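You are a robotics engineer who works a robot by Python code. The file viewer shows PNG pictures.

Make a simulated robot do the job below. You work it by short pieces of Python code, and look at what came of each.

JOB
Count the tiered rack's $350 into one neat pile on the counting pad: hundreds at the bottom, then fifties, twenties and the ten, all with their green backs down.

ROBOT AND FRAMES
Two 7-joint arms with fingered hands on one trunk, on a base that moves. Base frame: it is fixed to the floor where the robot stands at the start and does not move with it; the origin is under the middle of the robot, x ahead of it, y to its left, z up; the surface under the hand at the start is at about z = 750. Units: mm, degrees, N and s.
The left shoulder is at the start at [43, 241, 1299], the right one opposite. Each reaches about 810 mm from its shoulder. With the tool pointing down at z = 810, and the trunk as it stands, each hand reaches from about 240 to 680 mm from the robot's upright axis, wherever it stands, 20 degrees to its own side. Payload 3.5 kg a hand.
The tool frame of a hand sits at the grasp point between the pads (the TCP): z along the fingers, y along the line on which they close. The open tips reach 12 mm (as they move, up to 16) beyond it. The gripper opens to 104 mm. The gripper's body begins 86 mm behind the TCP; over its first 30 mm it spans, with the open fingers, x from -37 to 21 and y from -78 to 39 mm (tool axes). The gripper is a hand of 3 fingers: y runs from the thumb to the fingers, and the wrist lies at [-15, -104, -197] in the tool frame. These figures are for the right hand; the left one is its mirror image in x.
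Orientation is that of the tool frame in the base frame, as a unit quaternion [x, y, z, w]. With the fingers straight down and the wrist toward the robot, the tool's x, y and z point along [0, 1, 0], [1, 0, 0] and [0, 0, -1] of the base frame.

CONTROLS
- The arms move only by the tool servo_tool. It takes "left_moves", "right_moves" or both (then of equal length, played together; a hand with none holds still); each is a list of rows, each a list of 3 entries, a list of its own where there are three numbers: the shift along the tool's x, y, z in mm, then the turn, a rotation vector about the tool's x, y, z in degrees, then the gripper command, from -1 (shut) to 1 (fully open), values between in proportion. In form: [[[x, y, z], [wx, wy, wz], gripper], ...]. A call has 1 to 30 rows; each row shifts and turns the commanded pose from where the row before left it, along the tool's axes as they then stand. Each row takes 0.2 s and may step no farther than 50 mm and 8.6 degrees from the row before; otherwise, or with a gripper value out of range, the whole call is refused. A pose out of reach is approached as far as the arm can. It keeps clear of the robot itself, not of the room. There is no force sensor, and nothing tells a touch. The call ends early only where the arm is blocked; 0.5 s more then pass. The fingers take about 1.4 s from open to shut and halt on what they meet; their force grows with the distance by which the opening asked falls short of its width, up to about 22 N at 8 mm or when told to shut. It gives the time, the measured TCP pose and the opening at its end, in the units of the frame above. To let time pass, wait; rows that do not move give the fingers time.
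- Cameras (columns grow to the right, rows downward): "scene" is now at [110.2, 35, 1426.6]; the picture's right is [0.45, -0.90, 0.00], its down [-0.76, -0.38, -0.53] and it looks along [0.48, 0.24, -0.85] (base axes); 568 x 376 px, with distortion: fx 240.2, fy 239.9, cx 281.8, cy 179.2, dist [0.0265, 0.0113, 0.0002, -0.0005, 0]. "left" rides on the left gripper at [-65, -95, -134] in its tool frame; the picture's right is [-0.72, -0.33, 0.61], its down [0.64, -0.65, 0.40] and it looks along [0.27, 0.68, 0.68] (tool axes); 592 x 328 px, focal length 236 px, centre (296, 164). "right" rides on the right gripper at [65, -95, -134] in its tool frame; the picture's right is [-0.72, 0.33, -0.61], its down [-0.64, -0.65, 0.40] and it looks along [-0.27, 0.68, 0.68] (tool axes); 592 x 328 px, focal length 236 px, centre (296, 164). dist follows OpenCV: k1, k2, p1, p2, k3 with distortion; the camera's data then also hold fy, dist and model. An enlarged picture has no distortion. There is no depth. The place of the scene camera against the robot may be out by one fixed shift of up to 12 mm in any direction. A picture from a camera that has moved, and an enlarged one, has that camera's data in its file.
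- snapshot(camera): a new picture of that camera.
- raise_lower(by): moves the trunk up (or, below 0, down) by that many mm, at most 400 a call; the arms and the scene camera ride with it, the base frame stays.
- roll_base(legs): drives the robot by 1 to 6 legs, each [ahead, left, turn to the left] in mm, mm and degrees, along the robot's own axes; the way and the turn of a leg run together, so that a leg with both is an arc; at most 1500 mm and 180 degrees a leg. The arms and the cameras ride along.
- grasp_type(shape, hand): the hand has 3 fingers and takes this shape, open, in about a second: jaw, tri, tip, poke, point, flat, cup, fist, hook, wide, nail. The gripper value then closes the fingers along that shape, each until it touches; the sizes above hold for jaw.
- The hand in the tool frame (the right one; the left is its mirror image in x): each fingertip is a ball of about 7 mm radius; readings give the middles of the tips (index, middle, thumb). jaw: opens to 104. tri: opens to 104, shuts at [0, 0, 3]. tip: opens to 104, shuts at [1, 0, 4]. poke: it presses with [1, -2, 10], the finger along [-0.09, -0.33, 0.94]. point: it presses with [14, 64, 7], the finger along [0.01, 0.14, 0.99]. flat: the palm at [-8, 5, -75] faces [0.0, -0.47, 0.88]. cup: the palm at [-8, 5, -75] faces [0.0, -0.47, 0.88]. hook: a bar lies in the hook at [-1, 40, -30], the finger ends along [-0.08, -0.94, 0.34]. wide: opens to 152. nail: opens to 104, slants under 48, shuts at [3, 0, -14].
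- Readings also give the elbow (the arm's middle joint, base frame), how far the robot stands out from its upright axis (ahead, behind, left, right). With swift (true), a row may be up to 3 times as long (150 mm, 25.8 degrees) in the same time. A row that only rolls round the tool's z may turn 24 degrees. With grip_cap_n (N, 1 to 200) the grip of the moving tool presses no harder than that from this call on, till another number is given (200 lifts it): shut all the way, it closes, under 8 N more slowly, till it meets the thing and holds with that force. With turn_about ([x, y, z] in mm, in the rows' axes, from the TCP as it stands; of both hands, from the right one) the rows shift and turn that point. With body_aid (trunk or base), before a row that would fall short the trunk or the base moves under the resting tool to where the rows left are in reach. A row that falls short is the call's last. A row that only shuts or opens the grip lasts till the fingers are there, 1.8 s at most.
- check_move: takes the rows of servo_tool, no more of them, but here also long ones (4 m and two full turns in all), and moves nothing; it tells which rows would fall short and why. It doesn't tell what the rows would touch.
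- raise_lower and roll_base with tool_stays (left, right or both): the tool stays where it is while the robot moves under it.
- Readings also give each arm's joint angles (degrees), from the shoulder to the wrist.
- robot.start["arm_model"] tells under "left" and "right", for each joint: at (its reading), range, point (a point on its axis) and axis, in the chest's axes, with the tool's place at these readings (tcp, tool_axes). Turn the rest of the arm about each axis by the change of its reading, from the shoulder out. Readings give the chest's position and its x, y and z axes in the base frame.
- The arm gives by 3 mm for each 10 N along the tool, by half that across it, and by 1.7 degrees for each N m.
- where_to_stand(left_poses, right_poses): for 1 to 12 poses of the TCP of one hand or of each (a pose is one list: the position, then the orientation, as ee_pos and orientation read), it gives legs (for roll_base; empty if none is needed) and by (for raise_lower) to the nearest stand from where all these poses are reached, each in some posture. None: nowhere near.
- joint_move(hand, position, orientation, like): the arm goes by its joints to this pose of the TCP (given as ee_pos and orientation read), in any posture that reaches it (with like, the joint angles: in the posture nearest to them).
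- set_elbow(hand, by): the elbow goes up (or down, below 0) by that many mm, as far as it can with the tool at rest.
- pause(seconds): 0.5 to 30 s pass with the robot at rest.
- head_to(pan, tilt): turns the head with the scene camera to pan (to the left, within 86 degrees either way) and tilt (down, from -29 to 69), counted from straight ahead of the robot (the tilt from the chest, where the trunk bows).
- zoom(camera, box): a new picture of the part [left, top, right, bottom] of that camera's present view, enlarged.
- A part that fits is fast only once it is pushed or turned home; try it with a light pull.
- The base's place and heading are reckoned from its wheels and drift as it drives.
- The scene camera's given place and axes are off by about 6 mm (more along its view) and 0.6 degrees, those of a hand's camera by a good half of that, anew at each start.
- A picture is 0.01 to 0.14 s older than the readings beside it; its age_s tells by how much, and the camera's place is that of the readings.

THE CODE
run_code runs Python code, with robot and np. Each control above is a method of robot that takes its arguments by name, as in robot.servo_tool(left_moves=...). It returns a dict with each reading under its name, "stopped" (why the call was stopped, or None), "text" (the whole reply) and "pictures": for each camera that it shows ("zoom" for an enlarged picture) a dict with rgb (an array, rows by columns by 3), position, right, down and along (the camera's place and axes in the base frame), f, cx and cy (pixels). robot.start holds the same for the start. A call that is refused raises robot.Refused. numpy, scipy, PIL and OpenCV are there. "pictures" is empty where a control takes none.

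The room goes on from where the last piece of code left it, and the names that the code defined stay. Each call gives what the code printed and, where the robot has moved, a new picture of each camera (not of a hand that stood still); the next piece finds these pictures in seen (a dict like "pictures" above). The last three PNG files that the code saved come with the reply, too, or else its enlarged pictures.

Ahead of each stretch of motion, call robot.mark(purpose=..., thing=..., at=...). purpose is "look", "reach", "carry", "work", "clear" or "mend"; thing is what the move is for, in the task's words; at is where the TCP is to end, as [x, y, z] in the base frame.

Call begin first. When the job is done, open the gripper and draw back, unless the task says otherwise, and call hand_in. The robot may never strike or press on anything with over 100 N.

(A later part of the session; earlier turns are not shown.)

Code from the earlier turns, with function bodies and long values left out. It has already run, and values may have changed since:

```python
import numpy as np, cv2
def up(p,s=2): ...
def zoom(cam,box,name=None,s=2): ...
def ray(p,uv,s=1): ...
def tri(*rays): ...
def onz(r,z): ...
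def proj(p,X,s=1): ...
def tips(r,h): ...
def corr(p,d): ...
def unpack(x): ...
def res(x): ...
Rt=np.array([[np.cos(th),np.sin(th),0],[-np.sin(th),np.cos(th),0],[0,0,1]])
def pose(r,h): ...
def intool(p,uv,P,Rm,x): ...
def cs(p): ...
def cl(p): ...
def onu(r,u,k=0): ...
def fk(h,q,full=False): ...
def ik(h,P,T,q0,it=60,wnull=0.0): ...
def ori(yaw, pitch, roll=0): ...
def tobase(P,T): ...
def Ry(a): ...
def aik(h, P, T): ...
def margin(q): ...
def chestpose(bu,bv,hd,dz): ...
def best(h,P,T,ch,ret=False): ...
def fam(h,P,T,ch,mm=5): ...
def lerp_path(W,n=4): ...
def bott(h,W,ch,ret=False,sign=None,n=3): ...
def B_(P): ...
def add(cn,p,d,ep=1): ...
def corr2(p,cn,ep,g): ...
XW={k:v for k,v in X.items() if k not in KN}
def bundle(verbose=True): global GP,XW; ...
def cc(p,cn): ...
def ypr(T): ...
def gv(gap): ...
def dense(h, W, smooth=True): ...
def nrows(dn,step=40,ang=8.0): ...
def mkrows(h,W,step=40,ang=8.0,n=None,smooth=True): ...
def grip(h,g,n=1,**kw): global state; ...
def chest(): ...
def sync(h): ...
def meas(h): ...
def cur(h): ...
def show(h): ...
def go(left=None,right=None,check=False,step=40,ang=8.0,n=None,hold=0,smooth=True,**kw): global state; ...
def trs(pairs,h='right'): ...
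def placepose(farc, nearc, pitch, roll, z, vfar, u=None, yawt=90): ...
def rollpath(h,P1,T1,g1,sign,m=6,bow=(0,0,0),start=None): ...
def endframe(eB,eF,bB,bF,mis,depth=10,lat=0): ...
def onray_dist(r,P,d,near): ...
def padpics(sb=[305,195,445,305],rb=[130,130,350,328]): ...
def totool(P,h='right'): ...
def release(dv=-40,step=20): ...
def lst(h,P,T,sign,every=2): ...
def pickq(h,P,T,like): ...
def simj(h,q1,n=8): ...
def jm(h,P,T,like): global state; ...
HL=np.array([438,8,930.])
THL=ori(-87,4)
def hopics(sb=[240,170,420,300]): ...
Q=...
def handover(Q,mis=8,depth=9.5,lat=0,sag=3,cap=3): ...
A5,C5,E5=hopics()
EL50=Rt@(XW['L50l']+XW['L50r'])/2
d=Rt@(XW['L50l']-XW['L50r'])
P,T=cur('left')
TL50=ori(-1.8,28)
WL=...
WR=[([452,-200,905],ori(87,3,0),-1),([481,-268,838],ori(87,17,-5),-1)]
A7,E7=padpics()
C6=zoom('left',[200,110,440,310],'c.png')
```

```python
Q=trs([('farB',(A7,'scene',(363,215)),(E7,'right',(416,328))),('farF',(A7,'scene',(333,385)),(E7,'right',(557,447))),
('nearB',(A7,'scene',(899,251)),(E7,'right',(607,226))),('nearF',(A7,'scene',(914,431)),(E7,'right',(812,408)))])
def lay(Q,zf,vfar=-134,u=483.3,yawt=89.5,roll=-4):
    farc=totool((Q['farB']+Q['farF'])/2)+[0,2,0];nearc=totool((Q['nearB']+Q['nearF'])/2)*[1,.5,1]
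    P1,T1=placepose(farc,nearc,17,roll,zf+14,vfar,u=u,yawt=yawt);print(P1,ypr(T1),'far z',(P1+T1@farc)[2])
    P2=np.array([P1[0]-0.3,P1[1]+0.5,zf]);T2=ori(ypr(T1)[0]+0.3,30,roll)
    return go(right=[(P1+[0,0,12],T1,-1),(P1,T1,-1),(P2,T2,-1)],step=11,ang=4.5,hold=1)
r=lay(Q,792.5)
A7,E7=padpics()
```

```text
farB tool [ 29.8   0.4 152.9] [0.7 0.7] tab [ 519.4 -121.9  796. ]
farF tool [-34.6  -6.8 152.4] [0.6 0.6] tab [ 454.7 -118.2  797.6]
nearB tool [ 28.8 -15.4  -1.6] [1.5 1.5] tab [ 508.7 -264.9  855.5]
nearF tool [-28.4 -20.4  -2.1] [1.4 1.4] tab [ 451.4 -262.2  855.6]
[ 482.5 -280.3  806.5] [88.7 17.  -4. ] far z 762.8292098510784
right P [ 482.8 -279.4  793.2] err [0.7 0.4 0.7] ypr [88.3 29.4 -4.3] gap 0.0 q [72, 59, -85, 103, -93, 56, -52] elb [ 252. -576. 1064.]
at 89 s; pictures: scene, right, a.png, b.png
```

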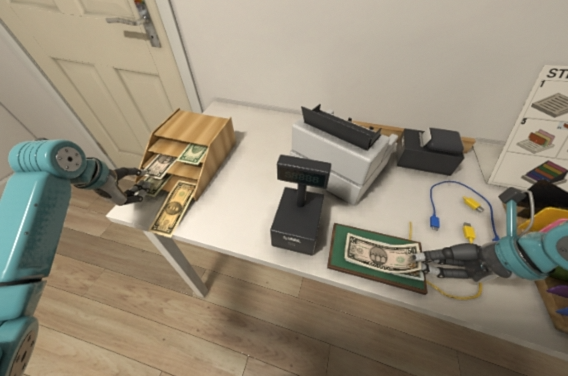

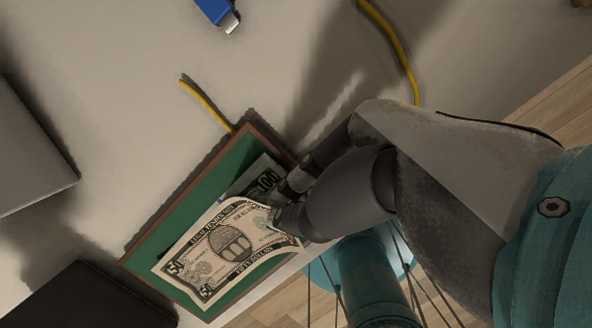

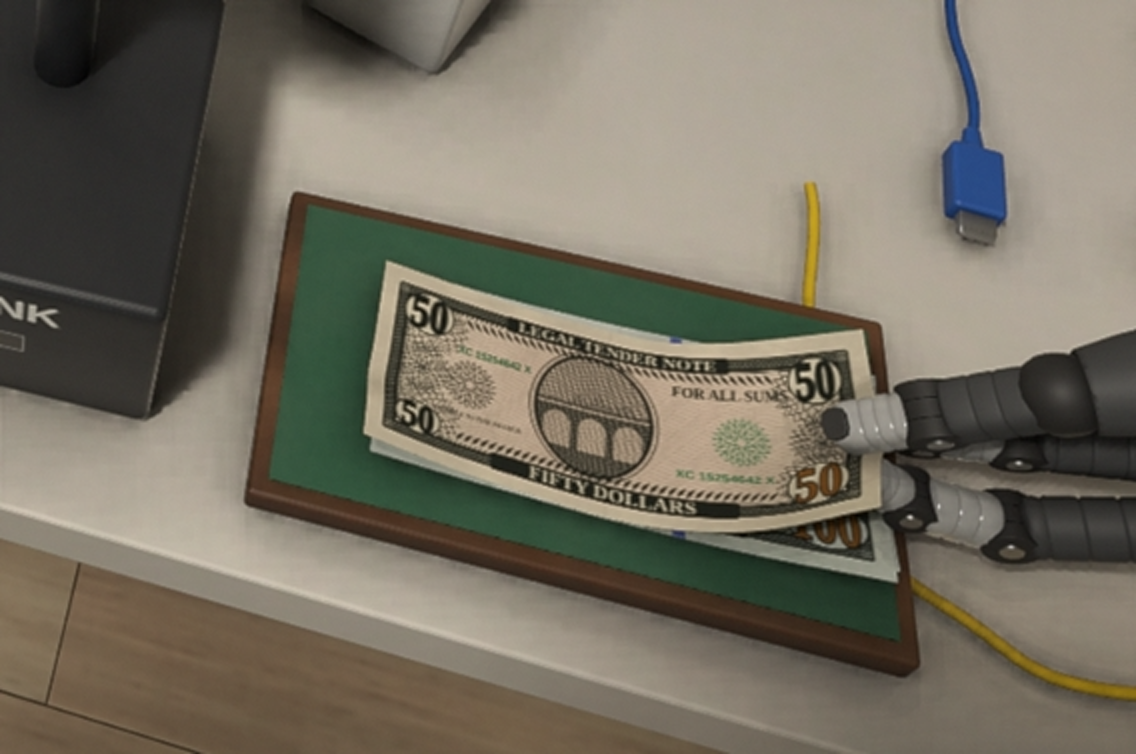

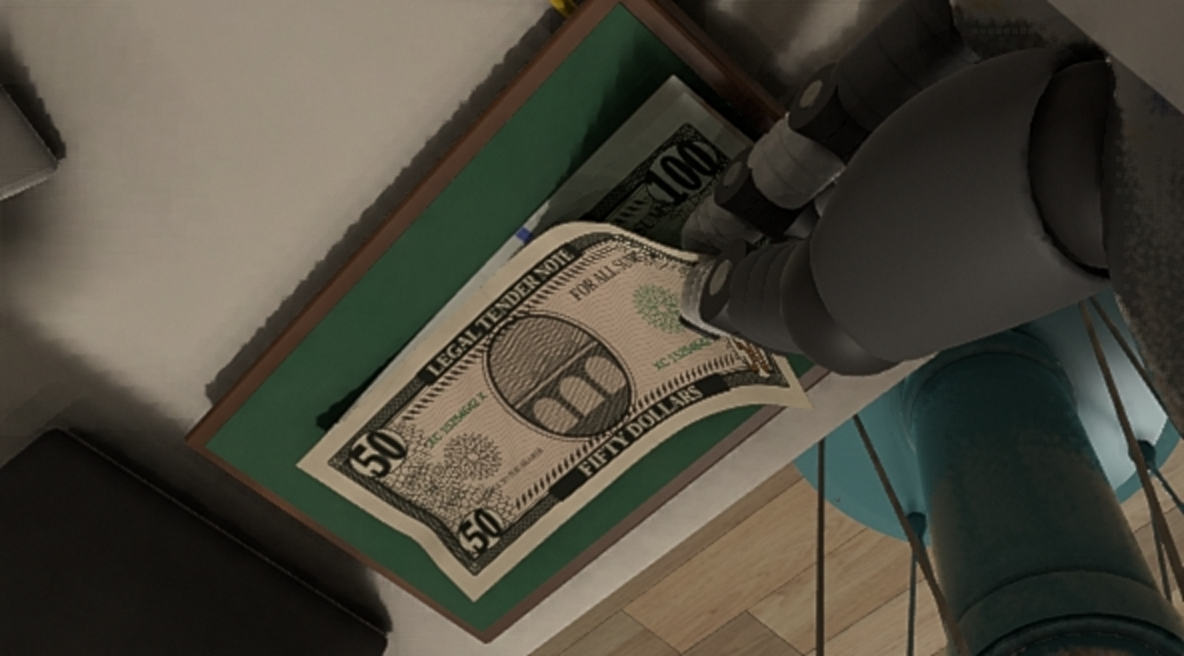

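```python
Q=trs([('farB',(A7,'scene',(387,261)),(E7,'right',(295,466))),('farF',(A7,'scene',(363,434)),(E7,'right',(474,602)))])
robot.mark(purpose='clear',thing='the first fifty',at=B_([482,-320,801]))
r=release(step=14)
A7,E7=padpics(rb=[110,130,330,328])
```

```text
farB tool [ 34.4 -51.  137. ] [0.4 0.4] tab [ 517.5 -134.7  772.5]
farF tool [-30.7 -57.6 136.8] [0.1 0.1] tab [ 452.1 -132.2  774.1]
right P [ 482.3 -279.   801.9] err [0.2 0.8 0.9] ypr [88.5 29.4 -4.3] gap 11.3 q [72, 59, -85, 104, -92, 57, -52] elb [ 248. -574. 1068.]
right P [ 479.8 -320.1  801.8] err [-2.4 -0.3  0.3] ypr [88.5 29.4 -4.3] gap 11.9 q [71, 64, -83, 102, -88, 57, -60] elb [ 233. -586. 1075.]
at 91 s; pictures: scene, right, a.png, b.png
```

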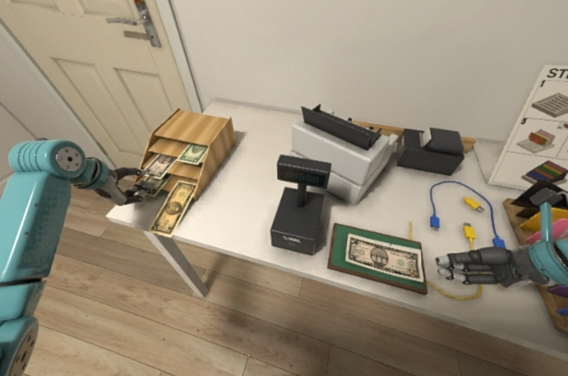

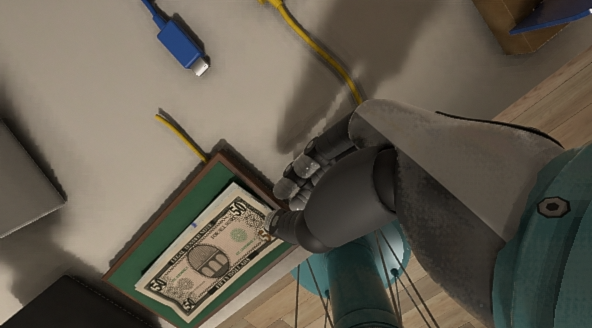

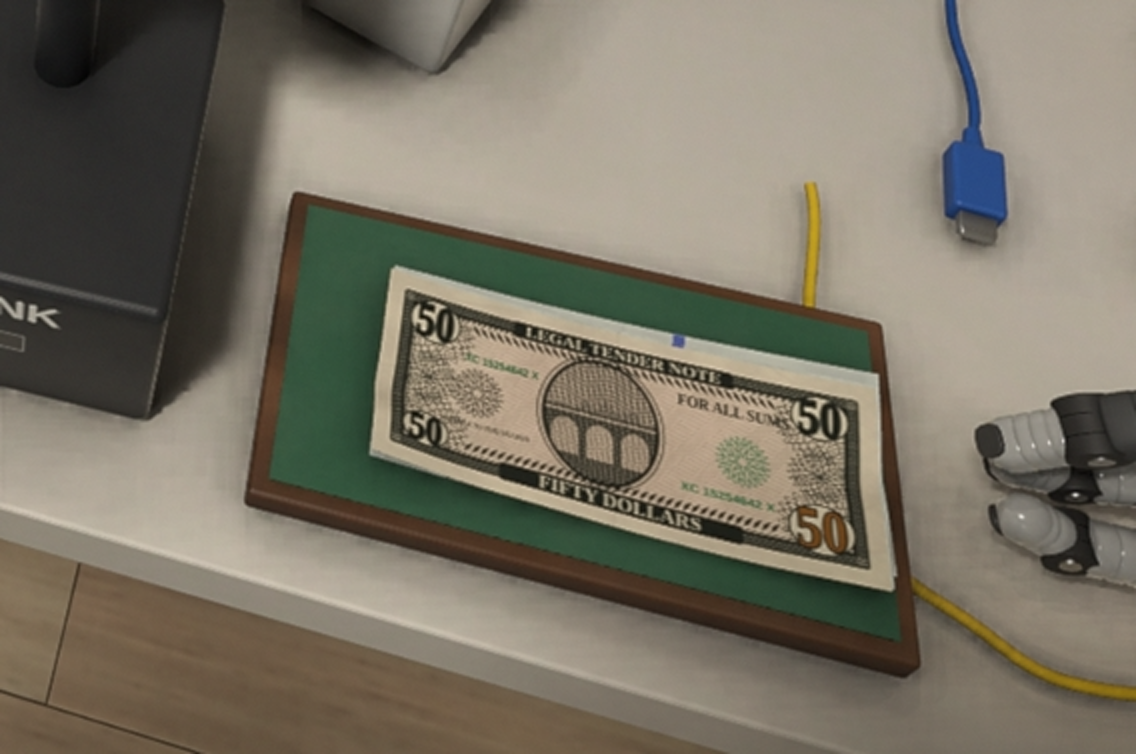

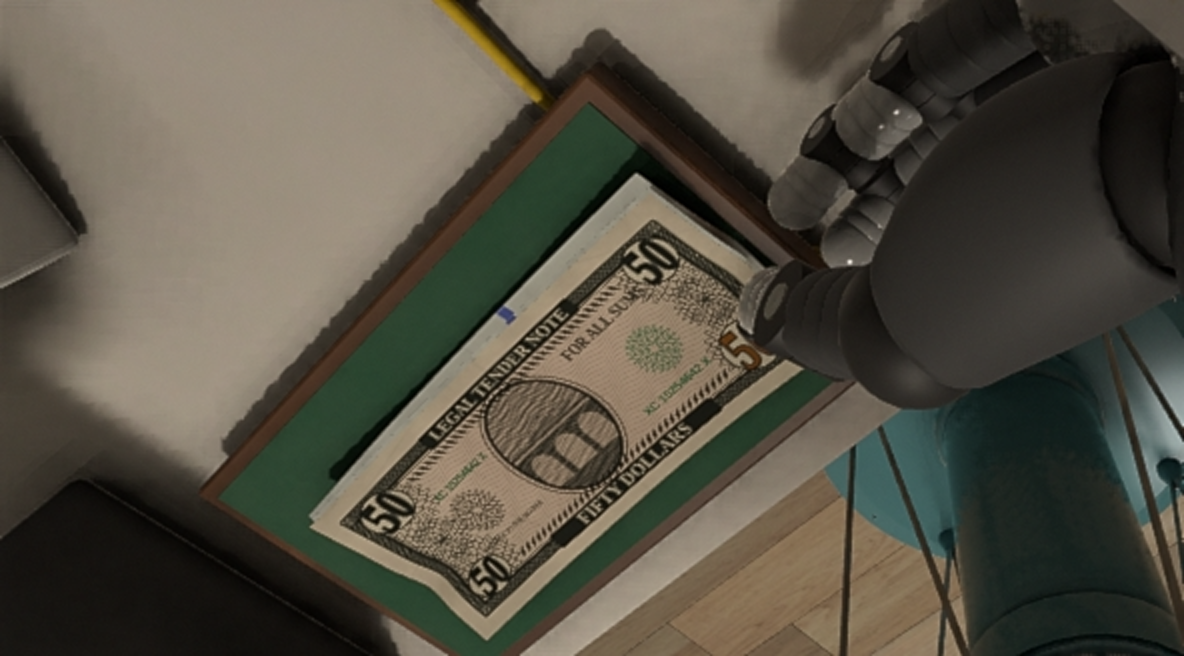

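```python
Q3=trs([('3farB',(A7,'scene',(393,268)),(E7,'right',(309,527))),('3farF',(A7,'scene',(370,452)),(E7,'right',(487,640))),('3nearB',(A7,'scene',(877,386)),(E7,'right',(652,189))),('1nearB',(A7,'scene',(878,374)),(E7,'right',(637,173))),('3V',(A7,'scene',(377,378)),(E7,'right',(428,581)))])
print(Rt@onz(ray(cc(C6,'left'),(680,274),2),795.5),Rt@XW['L50l'],Rt@onz(ray(cc(C6,'left'),(556,122),2),770),Rt@XW['L20l'])
WL=[([EL50[0]-7,EL50[1]+1,802],TL50,gv(14)),([EL50[0]+9.5,EL50[1]+1,801.6],TL50,gv(14))]
go(left=WL+[([549,408.8,811],ori(-1.8,20),gv(9)),([505,409,826],ori(-2,17),-1),([465,405,870],ori(-5,12),-1),([445,370,935],ori(-25,8),-1),([442,235,945],ori(-68,6),-1),(HL,THL,-1)],step=25,check=True)
```

```text
3farB tool [ 33.6 -66.4 173.2] [0. 0.] tab [ 513.  -136.2  776.6]
3farF tool [-32.5 -69.6 174.2] [0.5 0.5] tab [ 446.9 -134.5  774.6]
3nearB tool [30.4 13.2 39.1] [0.1 0.1] tab [ 511.8 -292.1  773.1]
1nearB tool [35.5 14.2 38.8] [0.3 0.3] tab [ 517.  -292.9  772.7]
3V tool [ -5.8 -64.  176. ] [0.4 0.4] tab [ 474.  -135.4  770.6]
[542.3 440.1 795.5] [541.3 440.7 795.2] [500.9 440.9 770. ] [499.1 441.3 769.8]
25 rows; every row is in reach
at 91 s; pictures: scene
```

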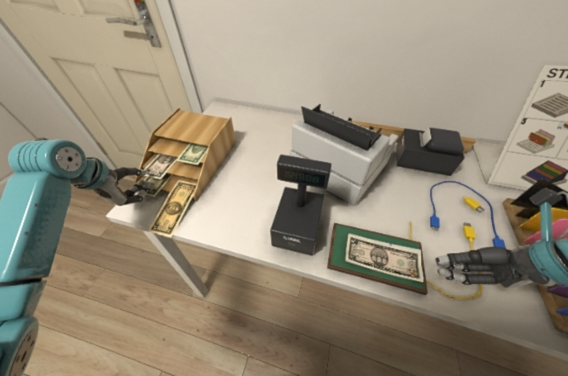

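```python
robot.mark(purpose='reach',thing='the second fifty in the tiered rack',at=B_([550,401.5,802]))
vv=EL50[1]-6.3
WL=[([EL50[0]-8,vv,802.2],TL50,gv(14)),([EL50[0]+9.5,vv,801.7],TL50,gv(14))]
if go(left=WL,check=True): r=go(left=WL,step=11,hold=1)
A3=zoom('scene',[115,140,205,215],'a.png');C3=zoom('left',[240,150,410,290],'b.png')
```

```text
1 rows; every row is in reach
left P [549.9 400.7 800.5] err [ 0.2 -0.8 -1.2] ypr [-1.6 27.8 -0.1] gap 15.2 q [23, 25, 22, 94, 28, -92, 160] elb [180. 291. 893.]
at 93 s; pictures: scene, left, a.png, b.png
```

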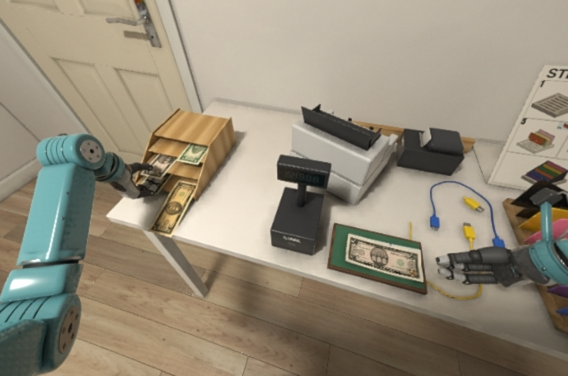

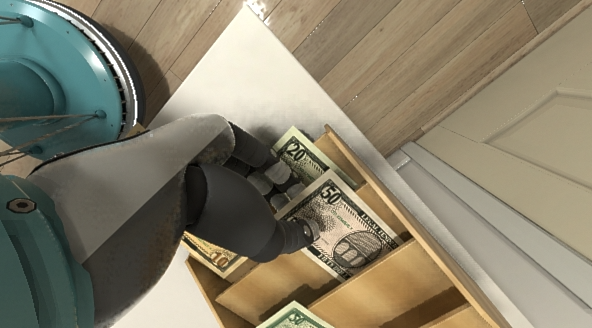

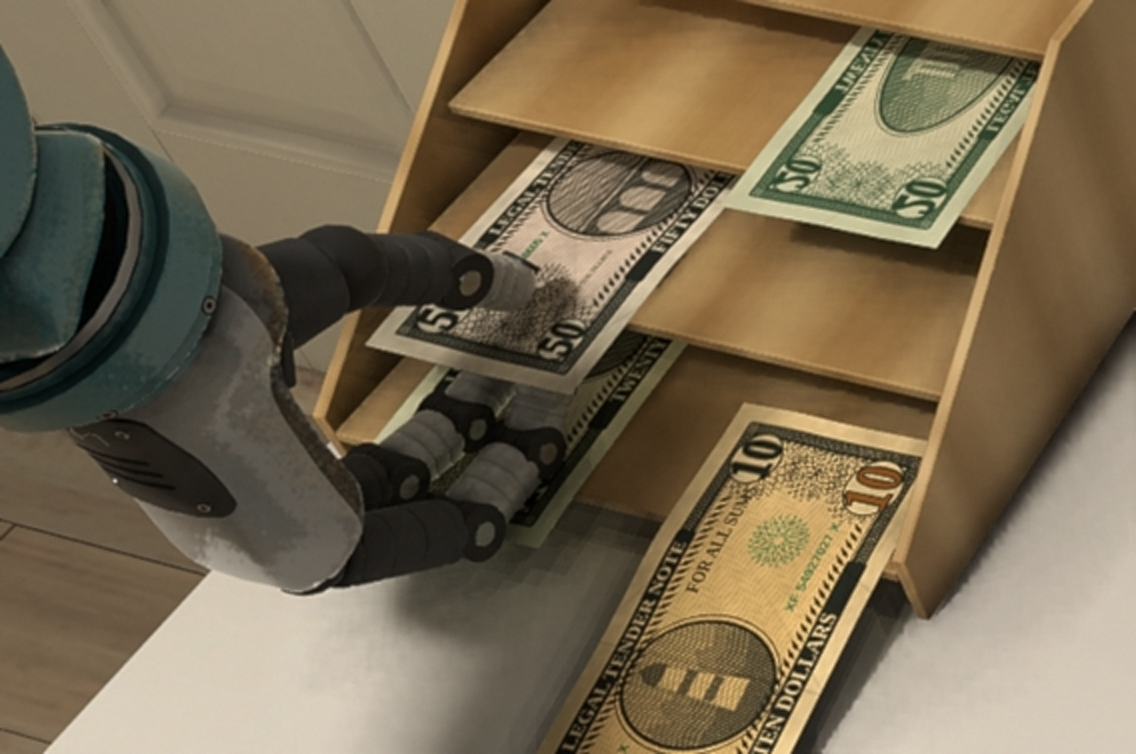

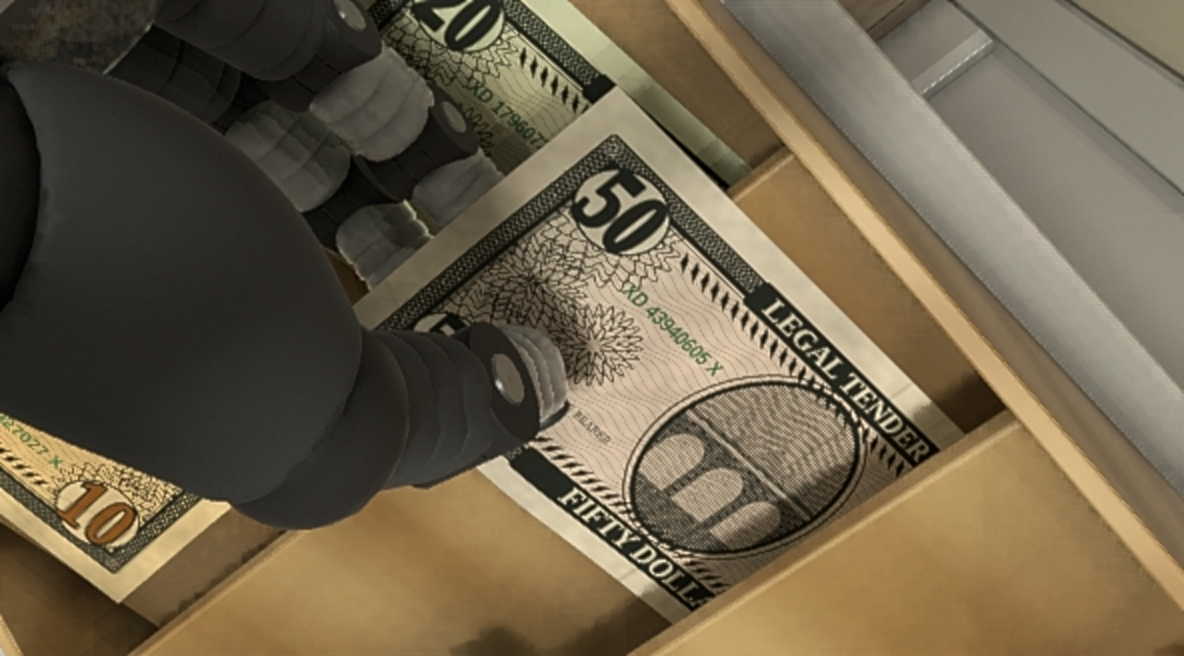

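```python
r=go(left=[([549.5,vv,811],ori(-1.8,20),gv(9))],step=10,grip_cap_n=3)
r=grip('left',-1,2,grip_cap_n=3)
robot.mark(purpose='carry',thing='the second fifty, to the right hand',at=B_(HL))
WL=[([505,vv+1,820],ori(-2,15),-1),([455,vv+2,838],ori(-2,12),-1),([432,vv-5,900],ori(-10,8),-1),([432,330,935],ori(-38,6),-1),([440,215,940],ori(-70,5),-1),(HL,THL,-1)]
WR=[([474,-310,850],ori(88,20,-2),gv(18)),([440,-200,918],ori(87,-3,3),gv(38))]
if go(left=WL,right=WR,check=True): r=go(left=WL,right=WR,step=30,hold=1)
A5,C5,E5=hopics()
```

```text
left P [551.2 400.9 809.7] err [ 1.7 -0.6 -1.3] ypr [-1.6 19.9  0.1] gap 12.3 q [21, 20, 29, 98, 28, -87, 154] elb [170. 267. 877.]
left P [551.3 400.8 809.6] err [ 1.8 -0.7 -1.4] ypr [-1.6 19.9  0.1] gap 0.0 q [21, 20, 29, 98, 28, -87, 154] elb [170. 267. 877.]
[[-7.1, 4.6, 4.7], [10.5, 0.4, 5.0], [0.7, -6.3, 3.8]] None
17 rows; every row is in reach
left P [440.9   7.8 930.1] err [ 2.9 -0.2  0.1] ypr [-86.7   3.9   0.4] gap 0.0 q [27, 30, -11, 120, 80, -93, 137] elb [199. 297. 904.]
right P [ 439.4 -200.   918.4] err [-0.6 -0.   0.4] ypr [86.9 -3.4  2.6] gap 37.9 q [66, 66, -76, 115, -59, 43, -63] elb [ 221. -594. 1068.]
at 100 s; pictures: scene, right, left, a.png, b.png, c.png
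```

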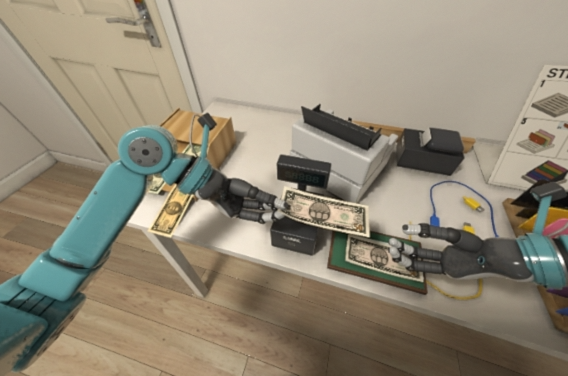

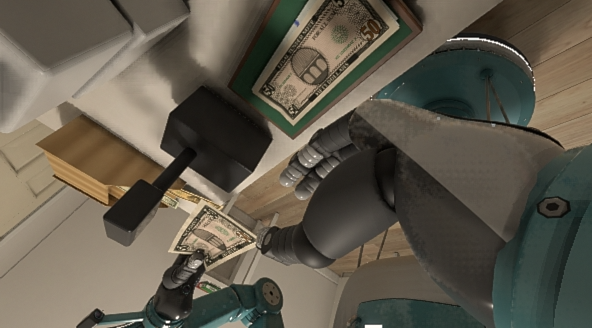

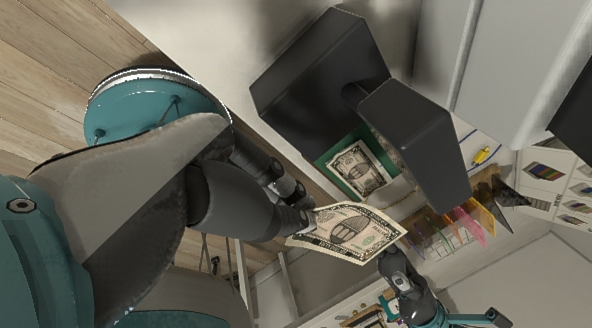

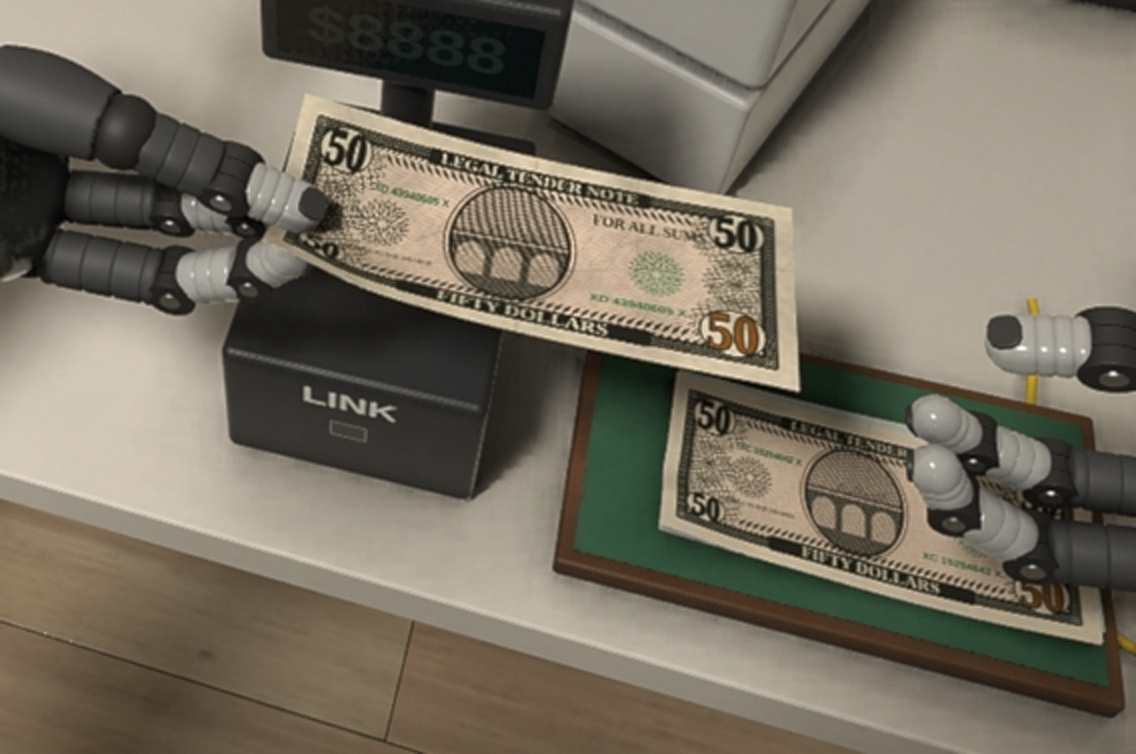

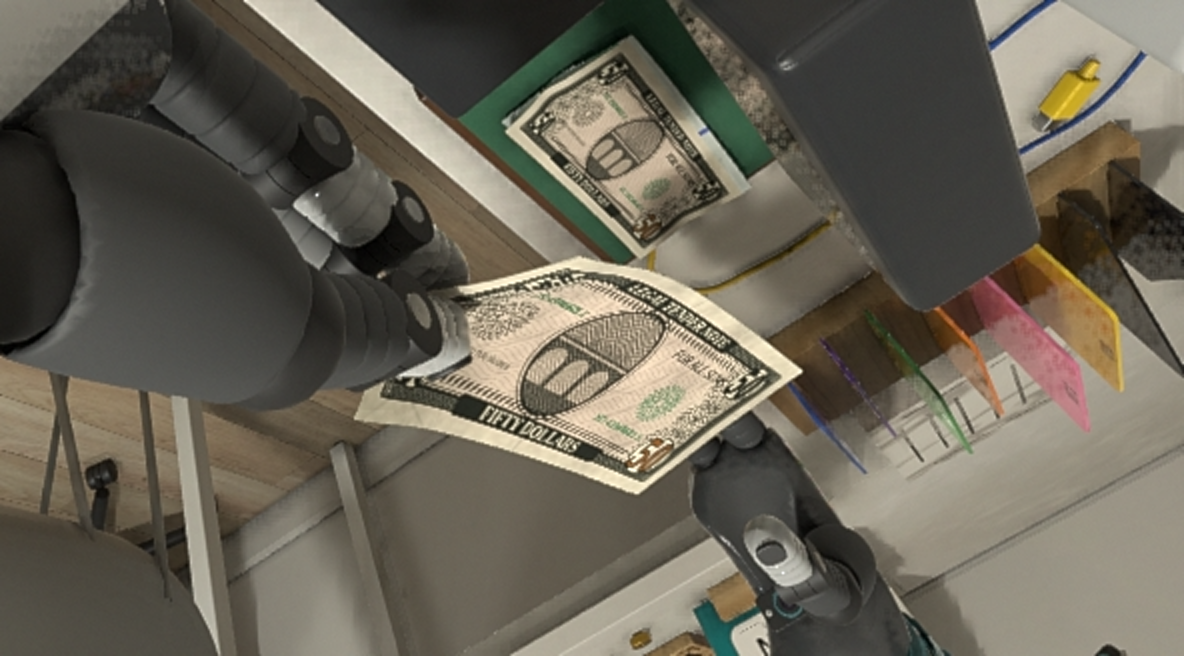

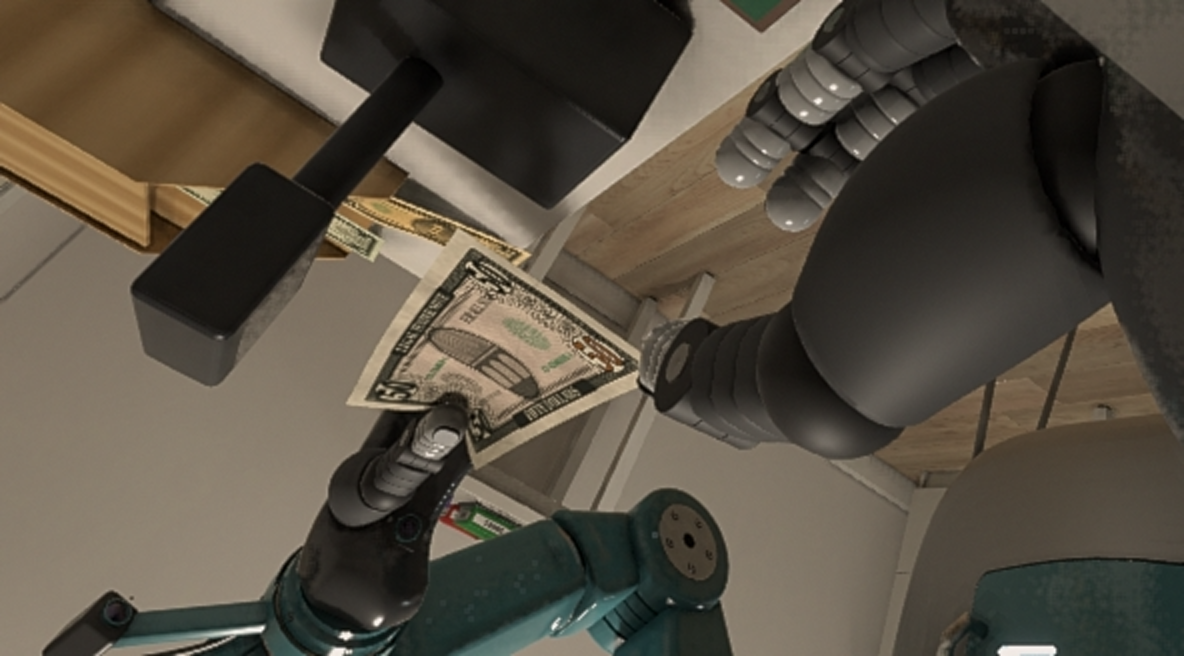

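```python
Q=trs([('fB',(A5,'scene',(792,207)),(C5,'left',(803,370)),(E5,'right',(458,229))),('fF',(A5,'scene',(801,391)),(C5,'left',(636,494))),
('nB',(A5,'scene',(305,93)),(E5,'right',(346,405))),('nF',(A5,'scene',(263,243)),(E5,'right',(476,470)),(C5,'left',(353,420)))],'left')
handover(Q,mis=12,lat=-1)
A5,C5,E5=hopics()
```

```text
fB tool [-38.5  -4.7 153.7] [0.3 0.5 0.4] tab [ 488.1 -143.5  924.6]
fF tool [ 28.3  -8.1 153.4] [0.3 0.3] tab [ 421.4 -147.2  927.6]
nB tool [-35.9 -15.7  -1.5] [0.4 0.4] tab [476.6  10.2 946.1]
nF tool [ 20.2 -14.4  -2.1] [0.5 0.2 0.4] tab [420.5   7.8 944.5]
[ 453.4 -140.9  923.2] [93.4  4.9  2.6]
2 rows; every row is in reach
right P [ 454.9 -140.   923.4] err [1.5 0.9 0.2] ypr [92.7  4.9  2.4] gap 25.8 q [78, 52, -82, 112, -71, 50, -47] elb [ 287. -552. 1074.]
right P [ 454.8 -140.3  923.4] err [1.4 0.6 0.2] ypr [92.7  4.8  2.3] gap 0.0 q [78, 52, -82, 112, -71, 50, -47] elb [ 285. -555. 1072.]
[[6.7, 3.1, 3.8], [-11.2, 1.6, 5.5], [-0.4, -8.7, 4.4]] None
at 103 s; pictures: scene, right, a.png, b.png, c.png
```

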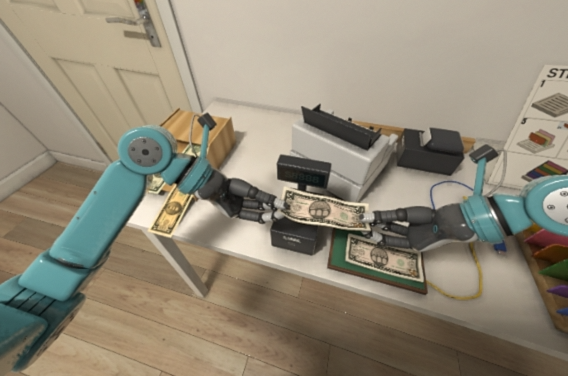

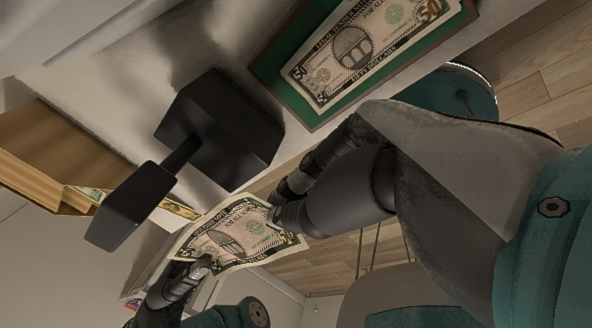

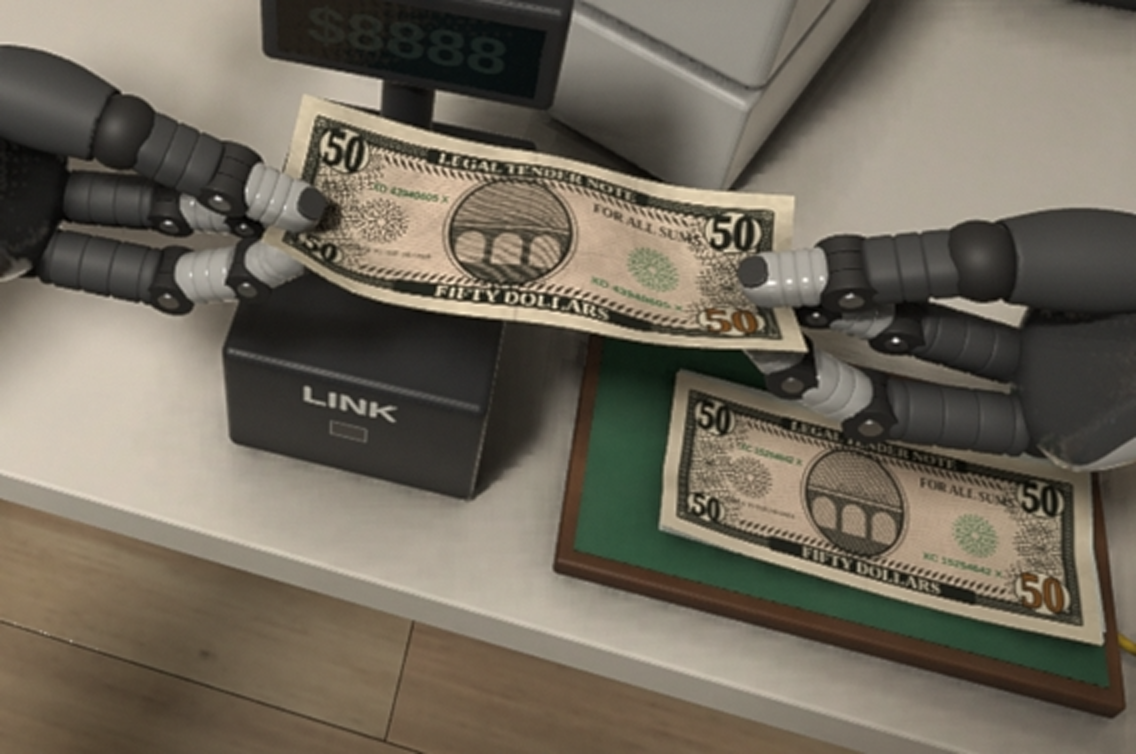

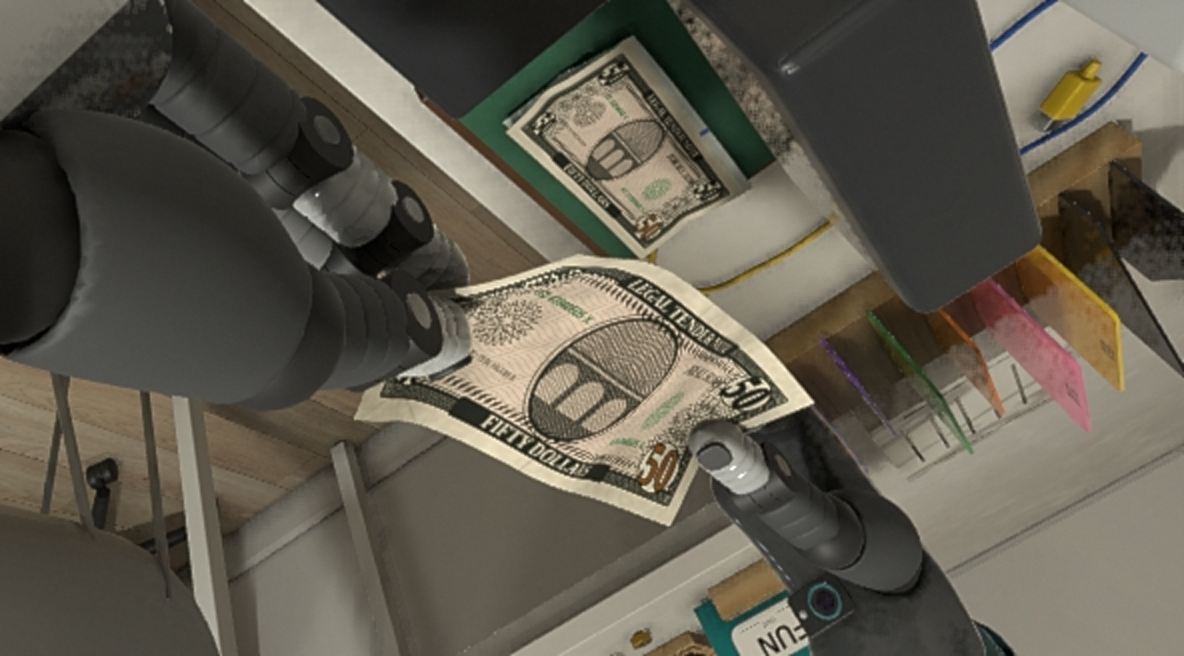

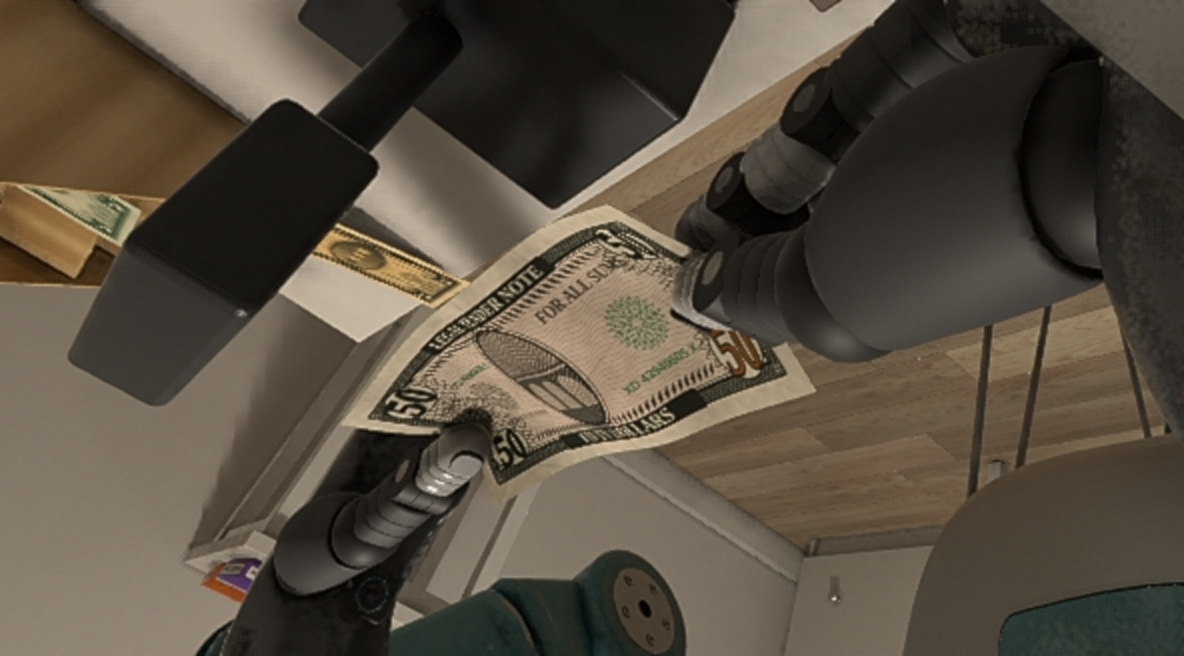

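```python
ER20=Rt@(XW['R20l']+XW['R20r'])/2;d=Rt@(XW['R20l']-XW['R20r']);print(ER20,np.degrees(np.arctan2(-d[0],d[1])))
robot.mark(purpose='carry',thing='the second fifty, onto the pile',at=B_([484,-280,793]))
r=grip('left',gv(22),1)
P,T=cur('left');Tp=ori(-1.5,30,180);s0=(P-T@[0,0,50],T)
WL=[(s0[0],T,gv(21))]+rollpath('left',[520,ER20[1],868],Tp,gv(14),1,bow=(-30,20,20),start=s0)+[([ER20[0]-18,ER20[1],ER20[2]+15],Tp,gv(14))]
for P_,T_,g in WL: print(np.round(P_),ypr(T_).round(),'cam',(P_+T_@[-65,-95,-134]).round())
WR=[([462,-200,905],ori(90,9,0),-1),([482,-268,842],ori(88,17,-4),-1)]
if go(left=WL,right=WR,check=True): r=go(left=WL,right=WR,step=40,hold=1)
A7,E7=padpics();C6=zoom('left',[240,120,440,290],'c.png')
```

```text
[580.3 319.  821.5] -1.7783408113576642
left P [441.    8.  929.9] err [ 3.   0.  -0.1] ypr [-86.8   3.9   0.3] gap 23.3 q [27, 30, -11, 120, 80, -93, 137] elb [199. 297. 904.]
[[-5.9, 17.5, 4.4], [11.0, 18.1, 4.2], [0.0, -19.5, 3.3]] None
turn 147
[435.  58. 933.] [-87.   4.   0.] cam [ 494.  188. 1038.]
[442.  85. 929.] [-89.   6.  28.] cam [ 452.  207. 1056.]
[451. 119. 920.] [-87.  14.  56.] cam [ 403.  222. 1055.]
[466. 158. 907.] [-78.  25.  85.] cam [ 360.  229. 1029.]
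[487. 204. 891.] [-58.  34. 116.] cam [336. 231. 980.]
[508. 258. 877.] [-31.  36. 150.] cam [337. 238. 917.]
[520. 319. 868.] [  -1.   30. -180.] cam [355. 258. 853.]
[562. 319. 836.] [ -2.  30. 180.] cam [397. 258. 821.]
25 rows; every row is in reach
left P [561.3 319.2 837.3] err [-1.   0.3  0.8] ypr [  -1.    29.9 -179.9] gap 15.8 q [4, 10, 27, 96, 108, -27, -94] elb [ 87. 213. 851.]
right P [ 480.8 -266.9  842.2] err [-1.2  1.1  0.2] ypr [87.4 16.7 -4.2] gap 0.0 q [72, 63, -83, 105, -77, 51, -61] elb [ 235. -587. 1076.]
at 110 s; pictures: scene, right, left, a.png, b.png, c.png
```

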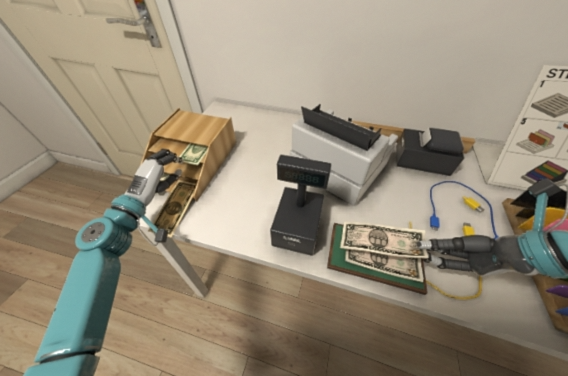

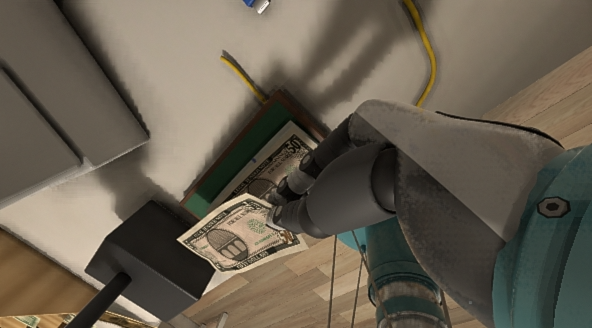

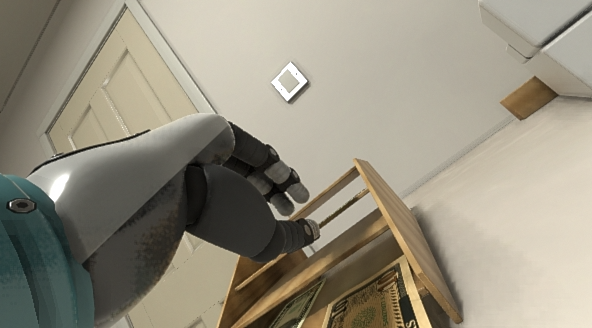

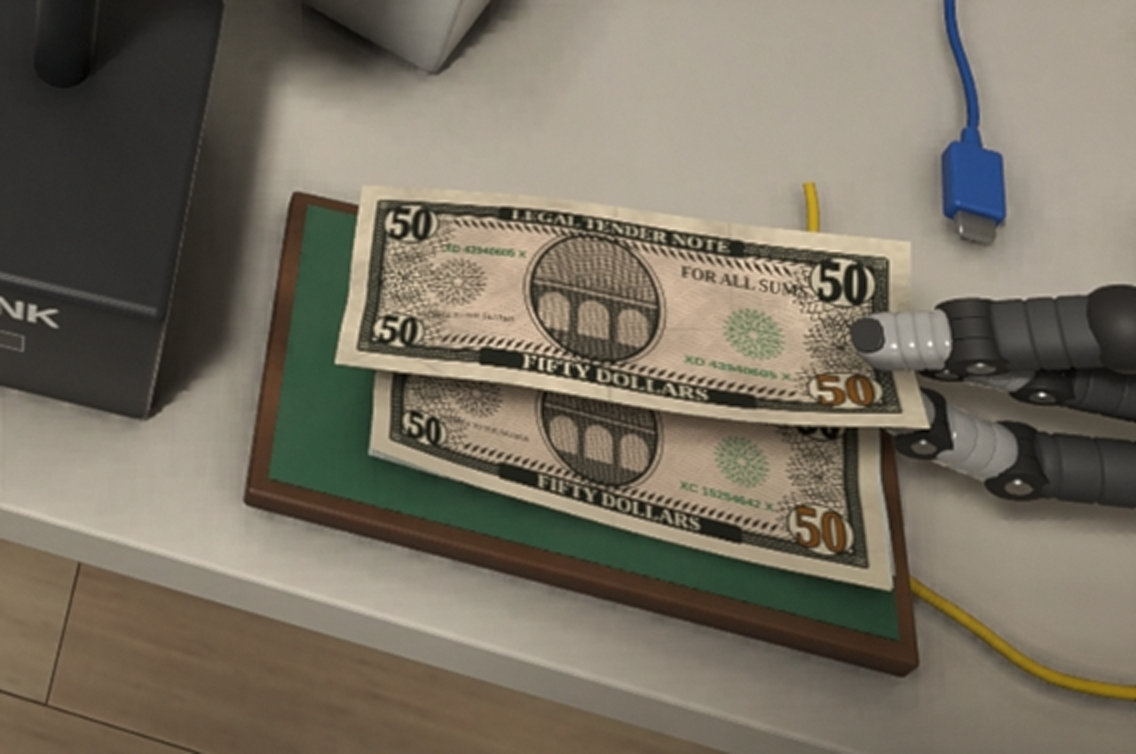

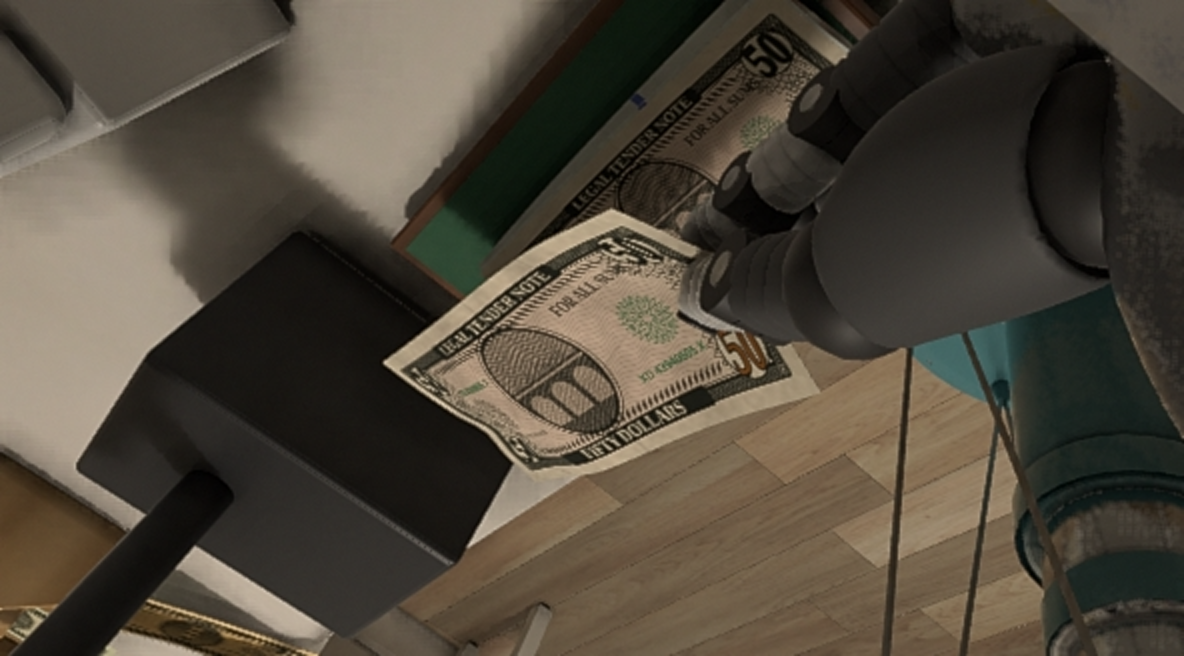

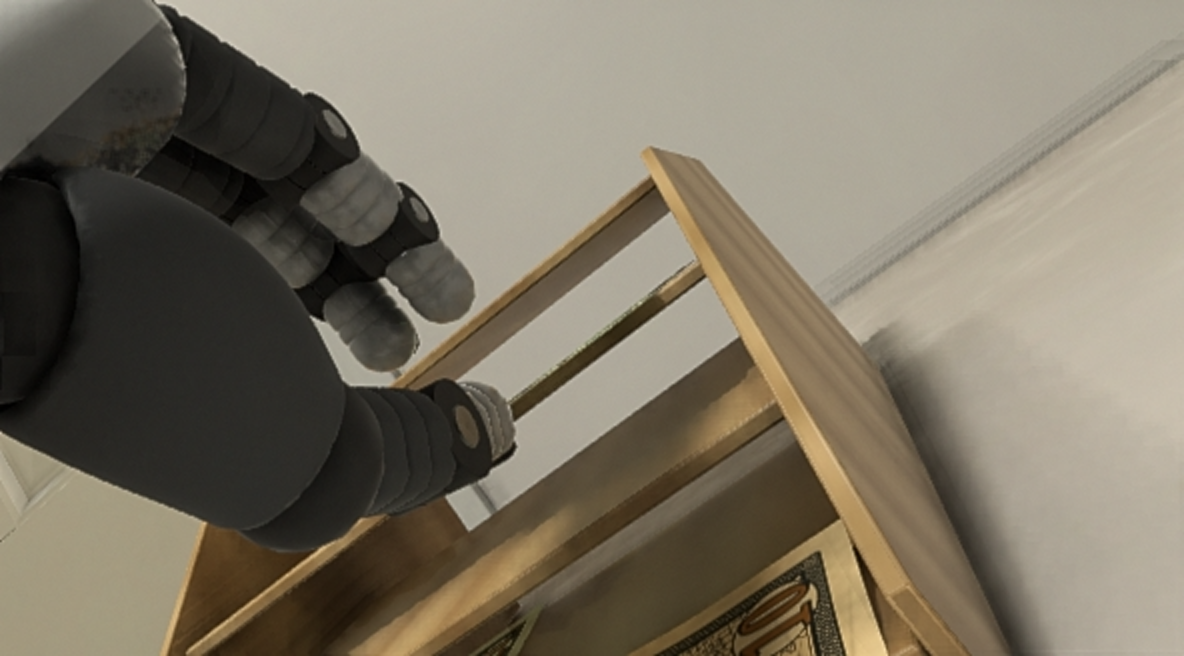

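```python
Q=trs([('farB',(A7,'scene',(361,186)),(E7,'right',(383,363))),('farF',(A7,'scene',(334,363)),(E7,'right',(531,476))),
('nearB',(A7,'scene',(910,241)),(E7,'right',(611,209))),('nearF',(A7,'scene',(929,427)),(E7,'right',(822,394)))])
r=lay(Q,793.5,u=483.3,yawt=89.8)
A7,E7=padpics()
```

```text
farB tool [ 31.7 -13.2 152. ] [0.1 0.1] tab [ 518.3 -118.4  813.3]
farF tool [-32.2 -17.4 151.7] [1.1 1.1] tab [ 454.3 -115.9  812.9]
nearB tool [ 30.8 -12.6  -4.2] [0.8 0.8] tab [ 510.6 -268.   857.6]
nearF tool [-28.  -16.9  -4.7] [0.7 0.7] tab [ 451.6 -265.8  857.7]
[ 481.9 -283.1  807.5] [89. 17. -4.] far z 775.7501624068497
right P [ 482.5 -283.4  793.7] err [ 0.9 -0.8  0.2] ypr [88.7 29.7 -4.2] gap 0.0 q [75, 59, -90, 103, -91, 54, -53] elb [ 255. -575. 1073.]
at 111 s; pictures: scene, right, a.png, b.png
```

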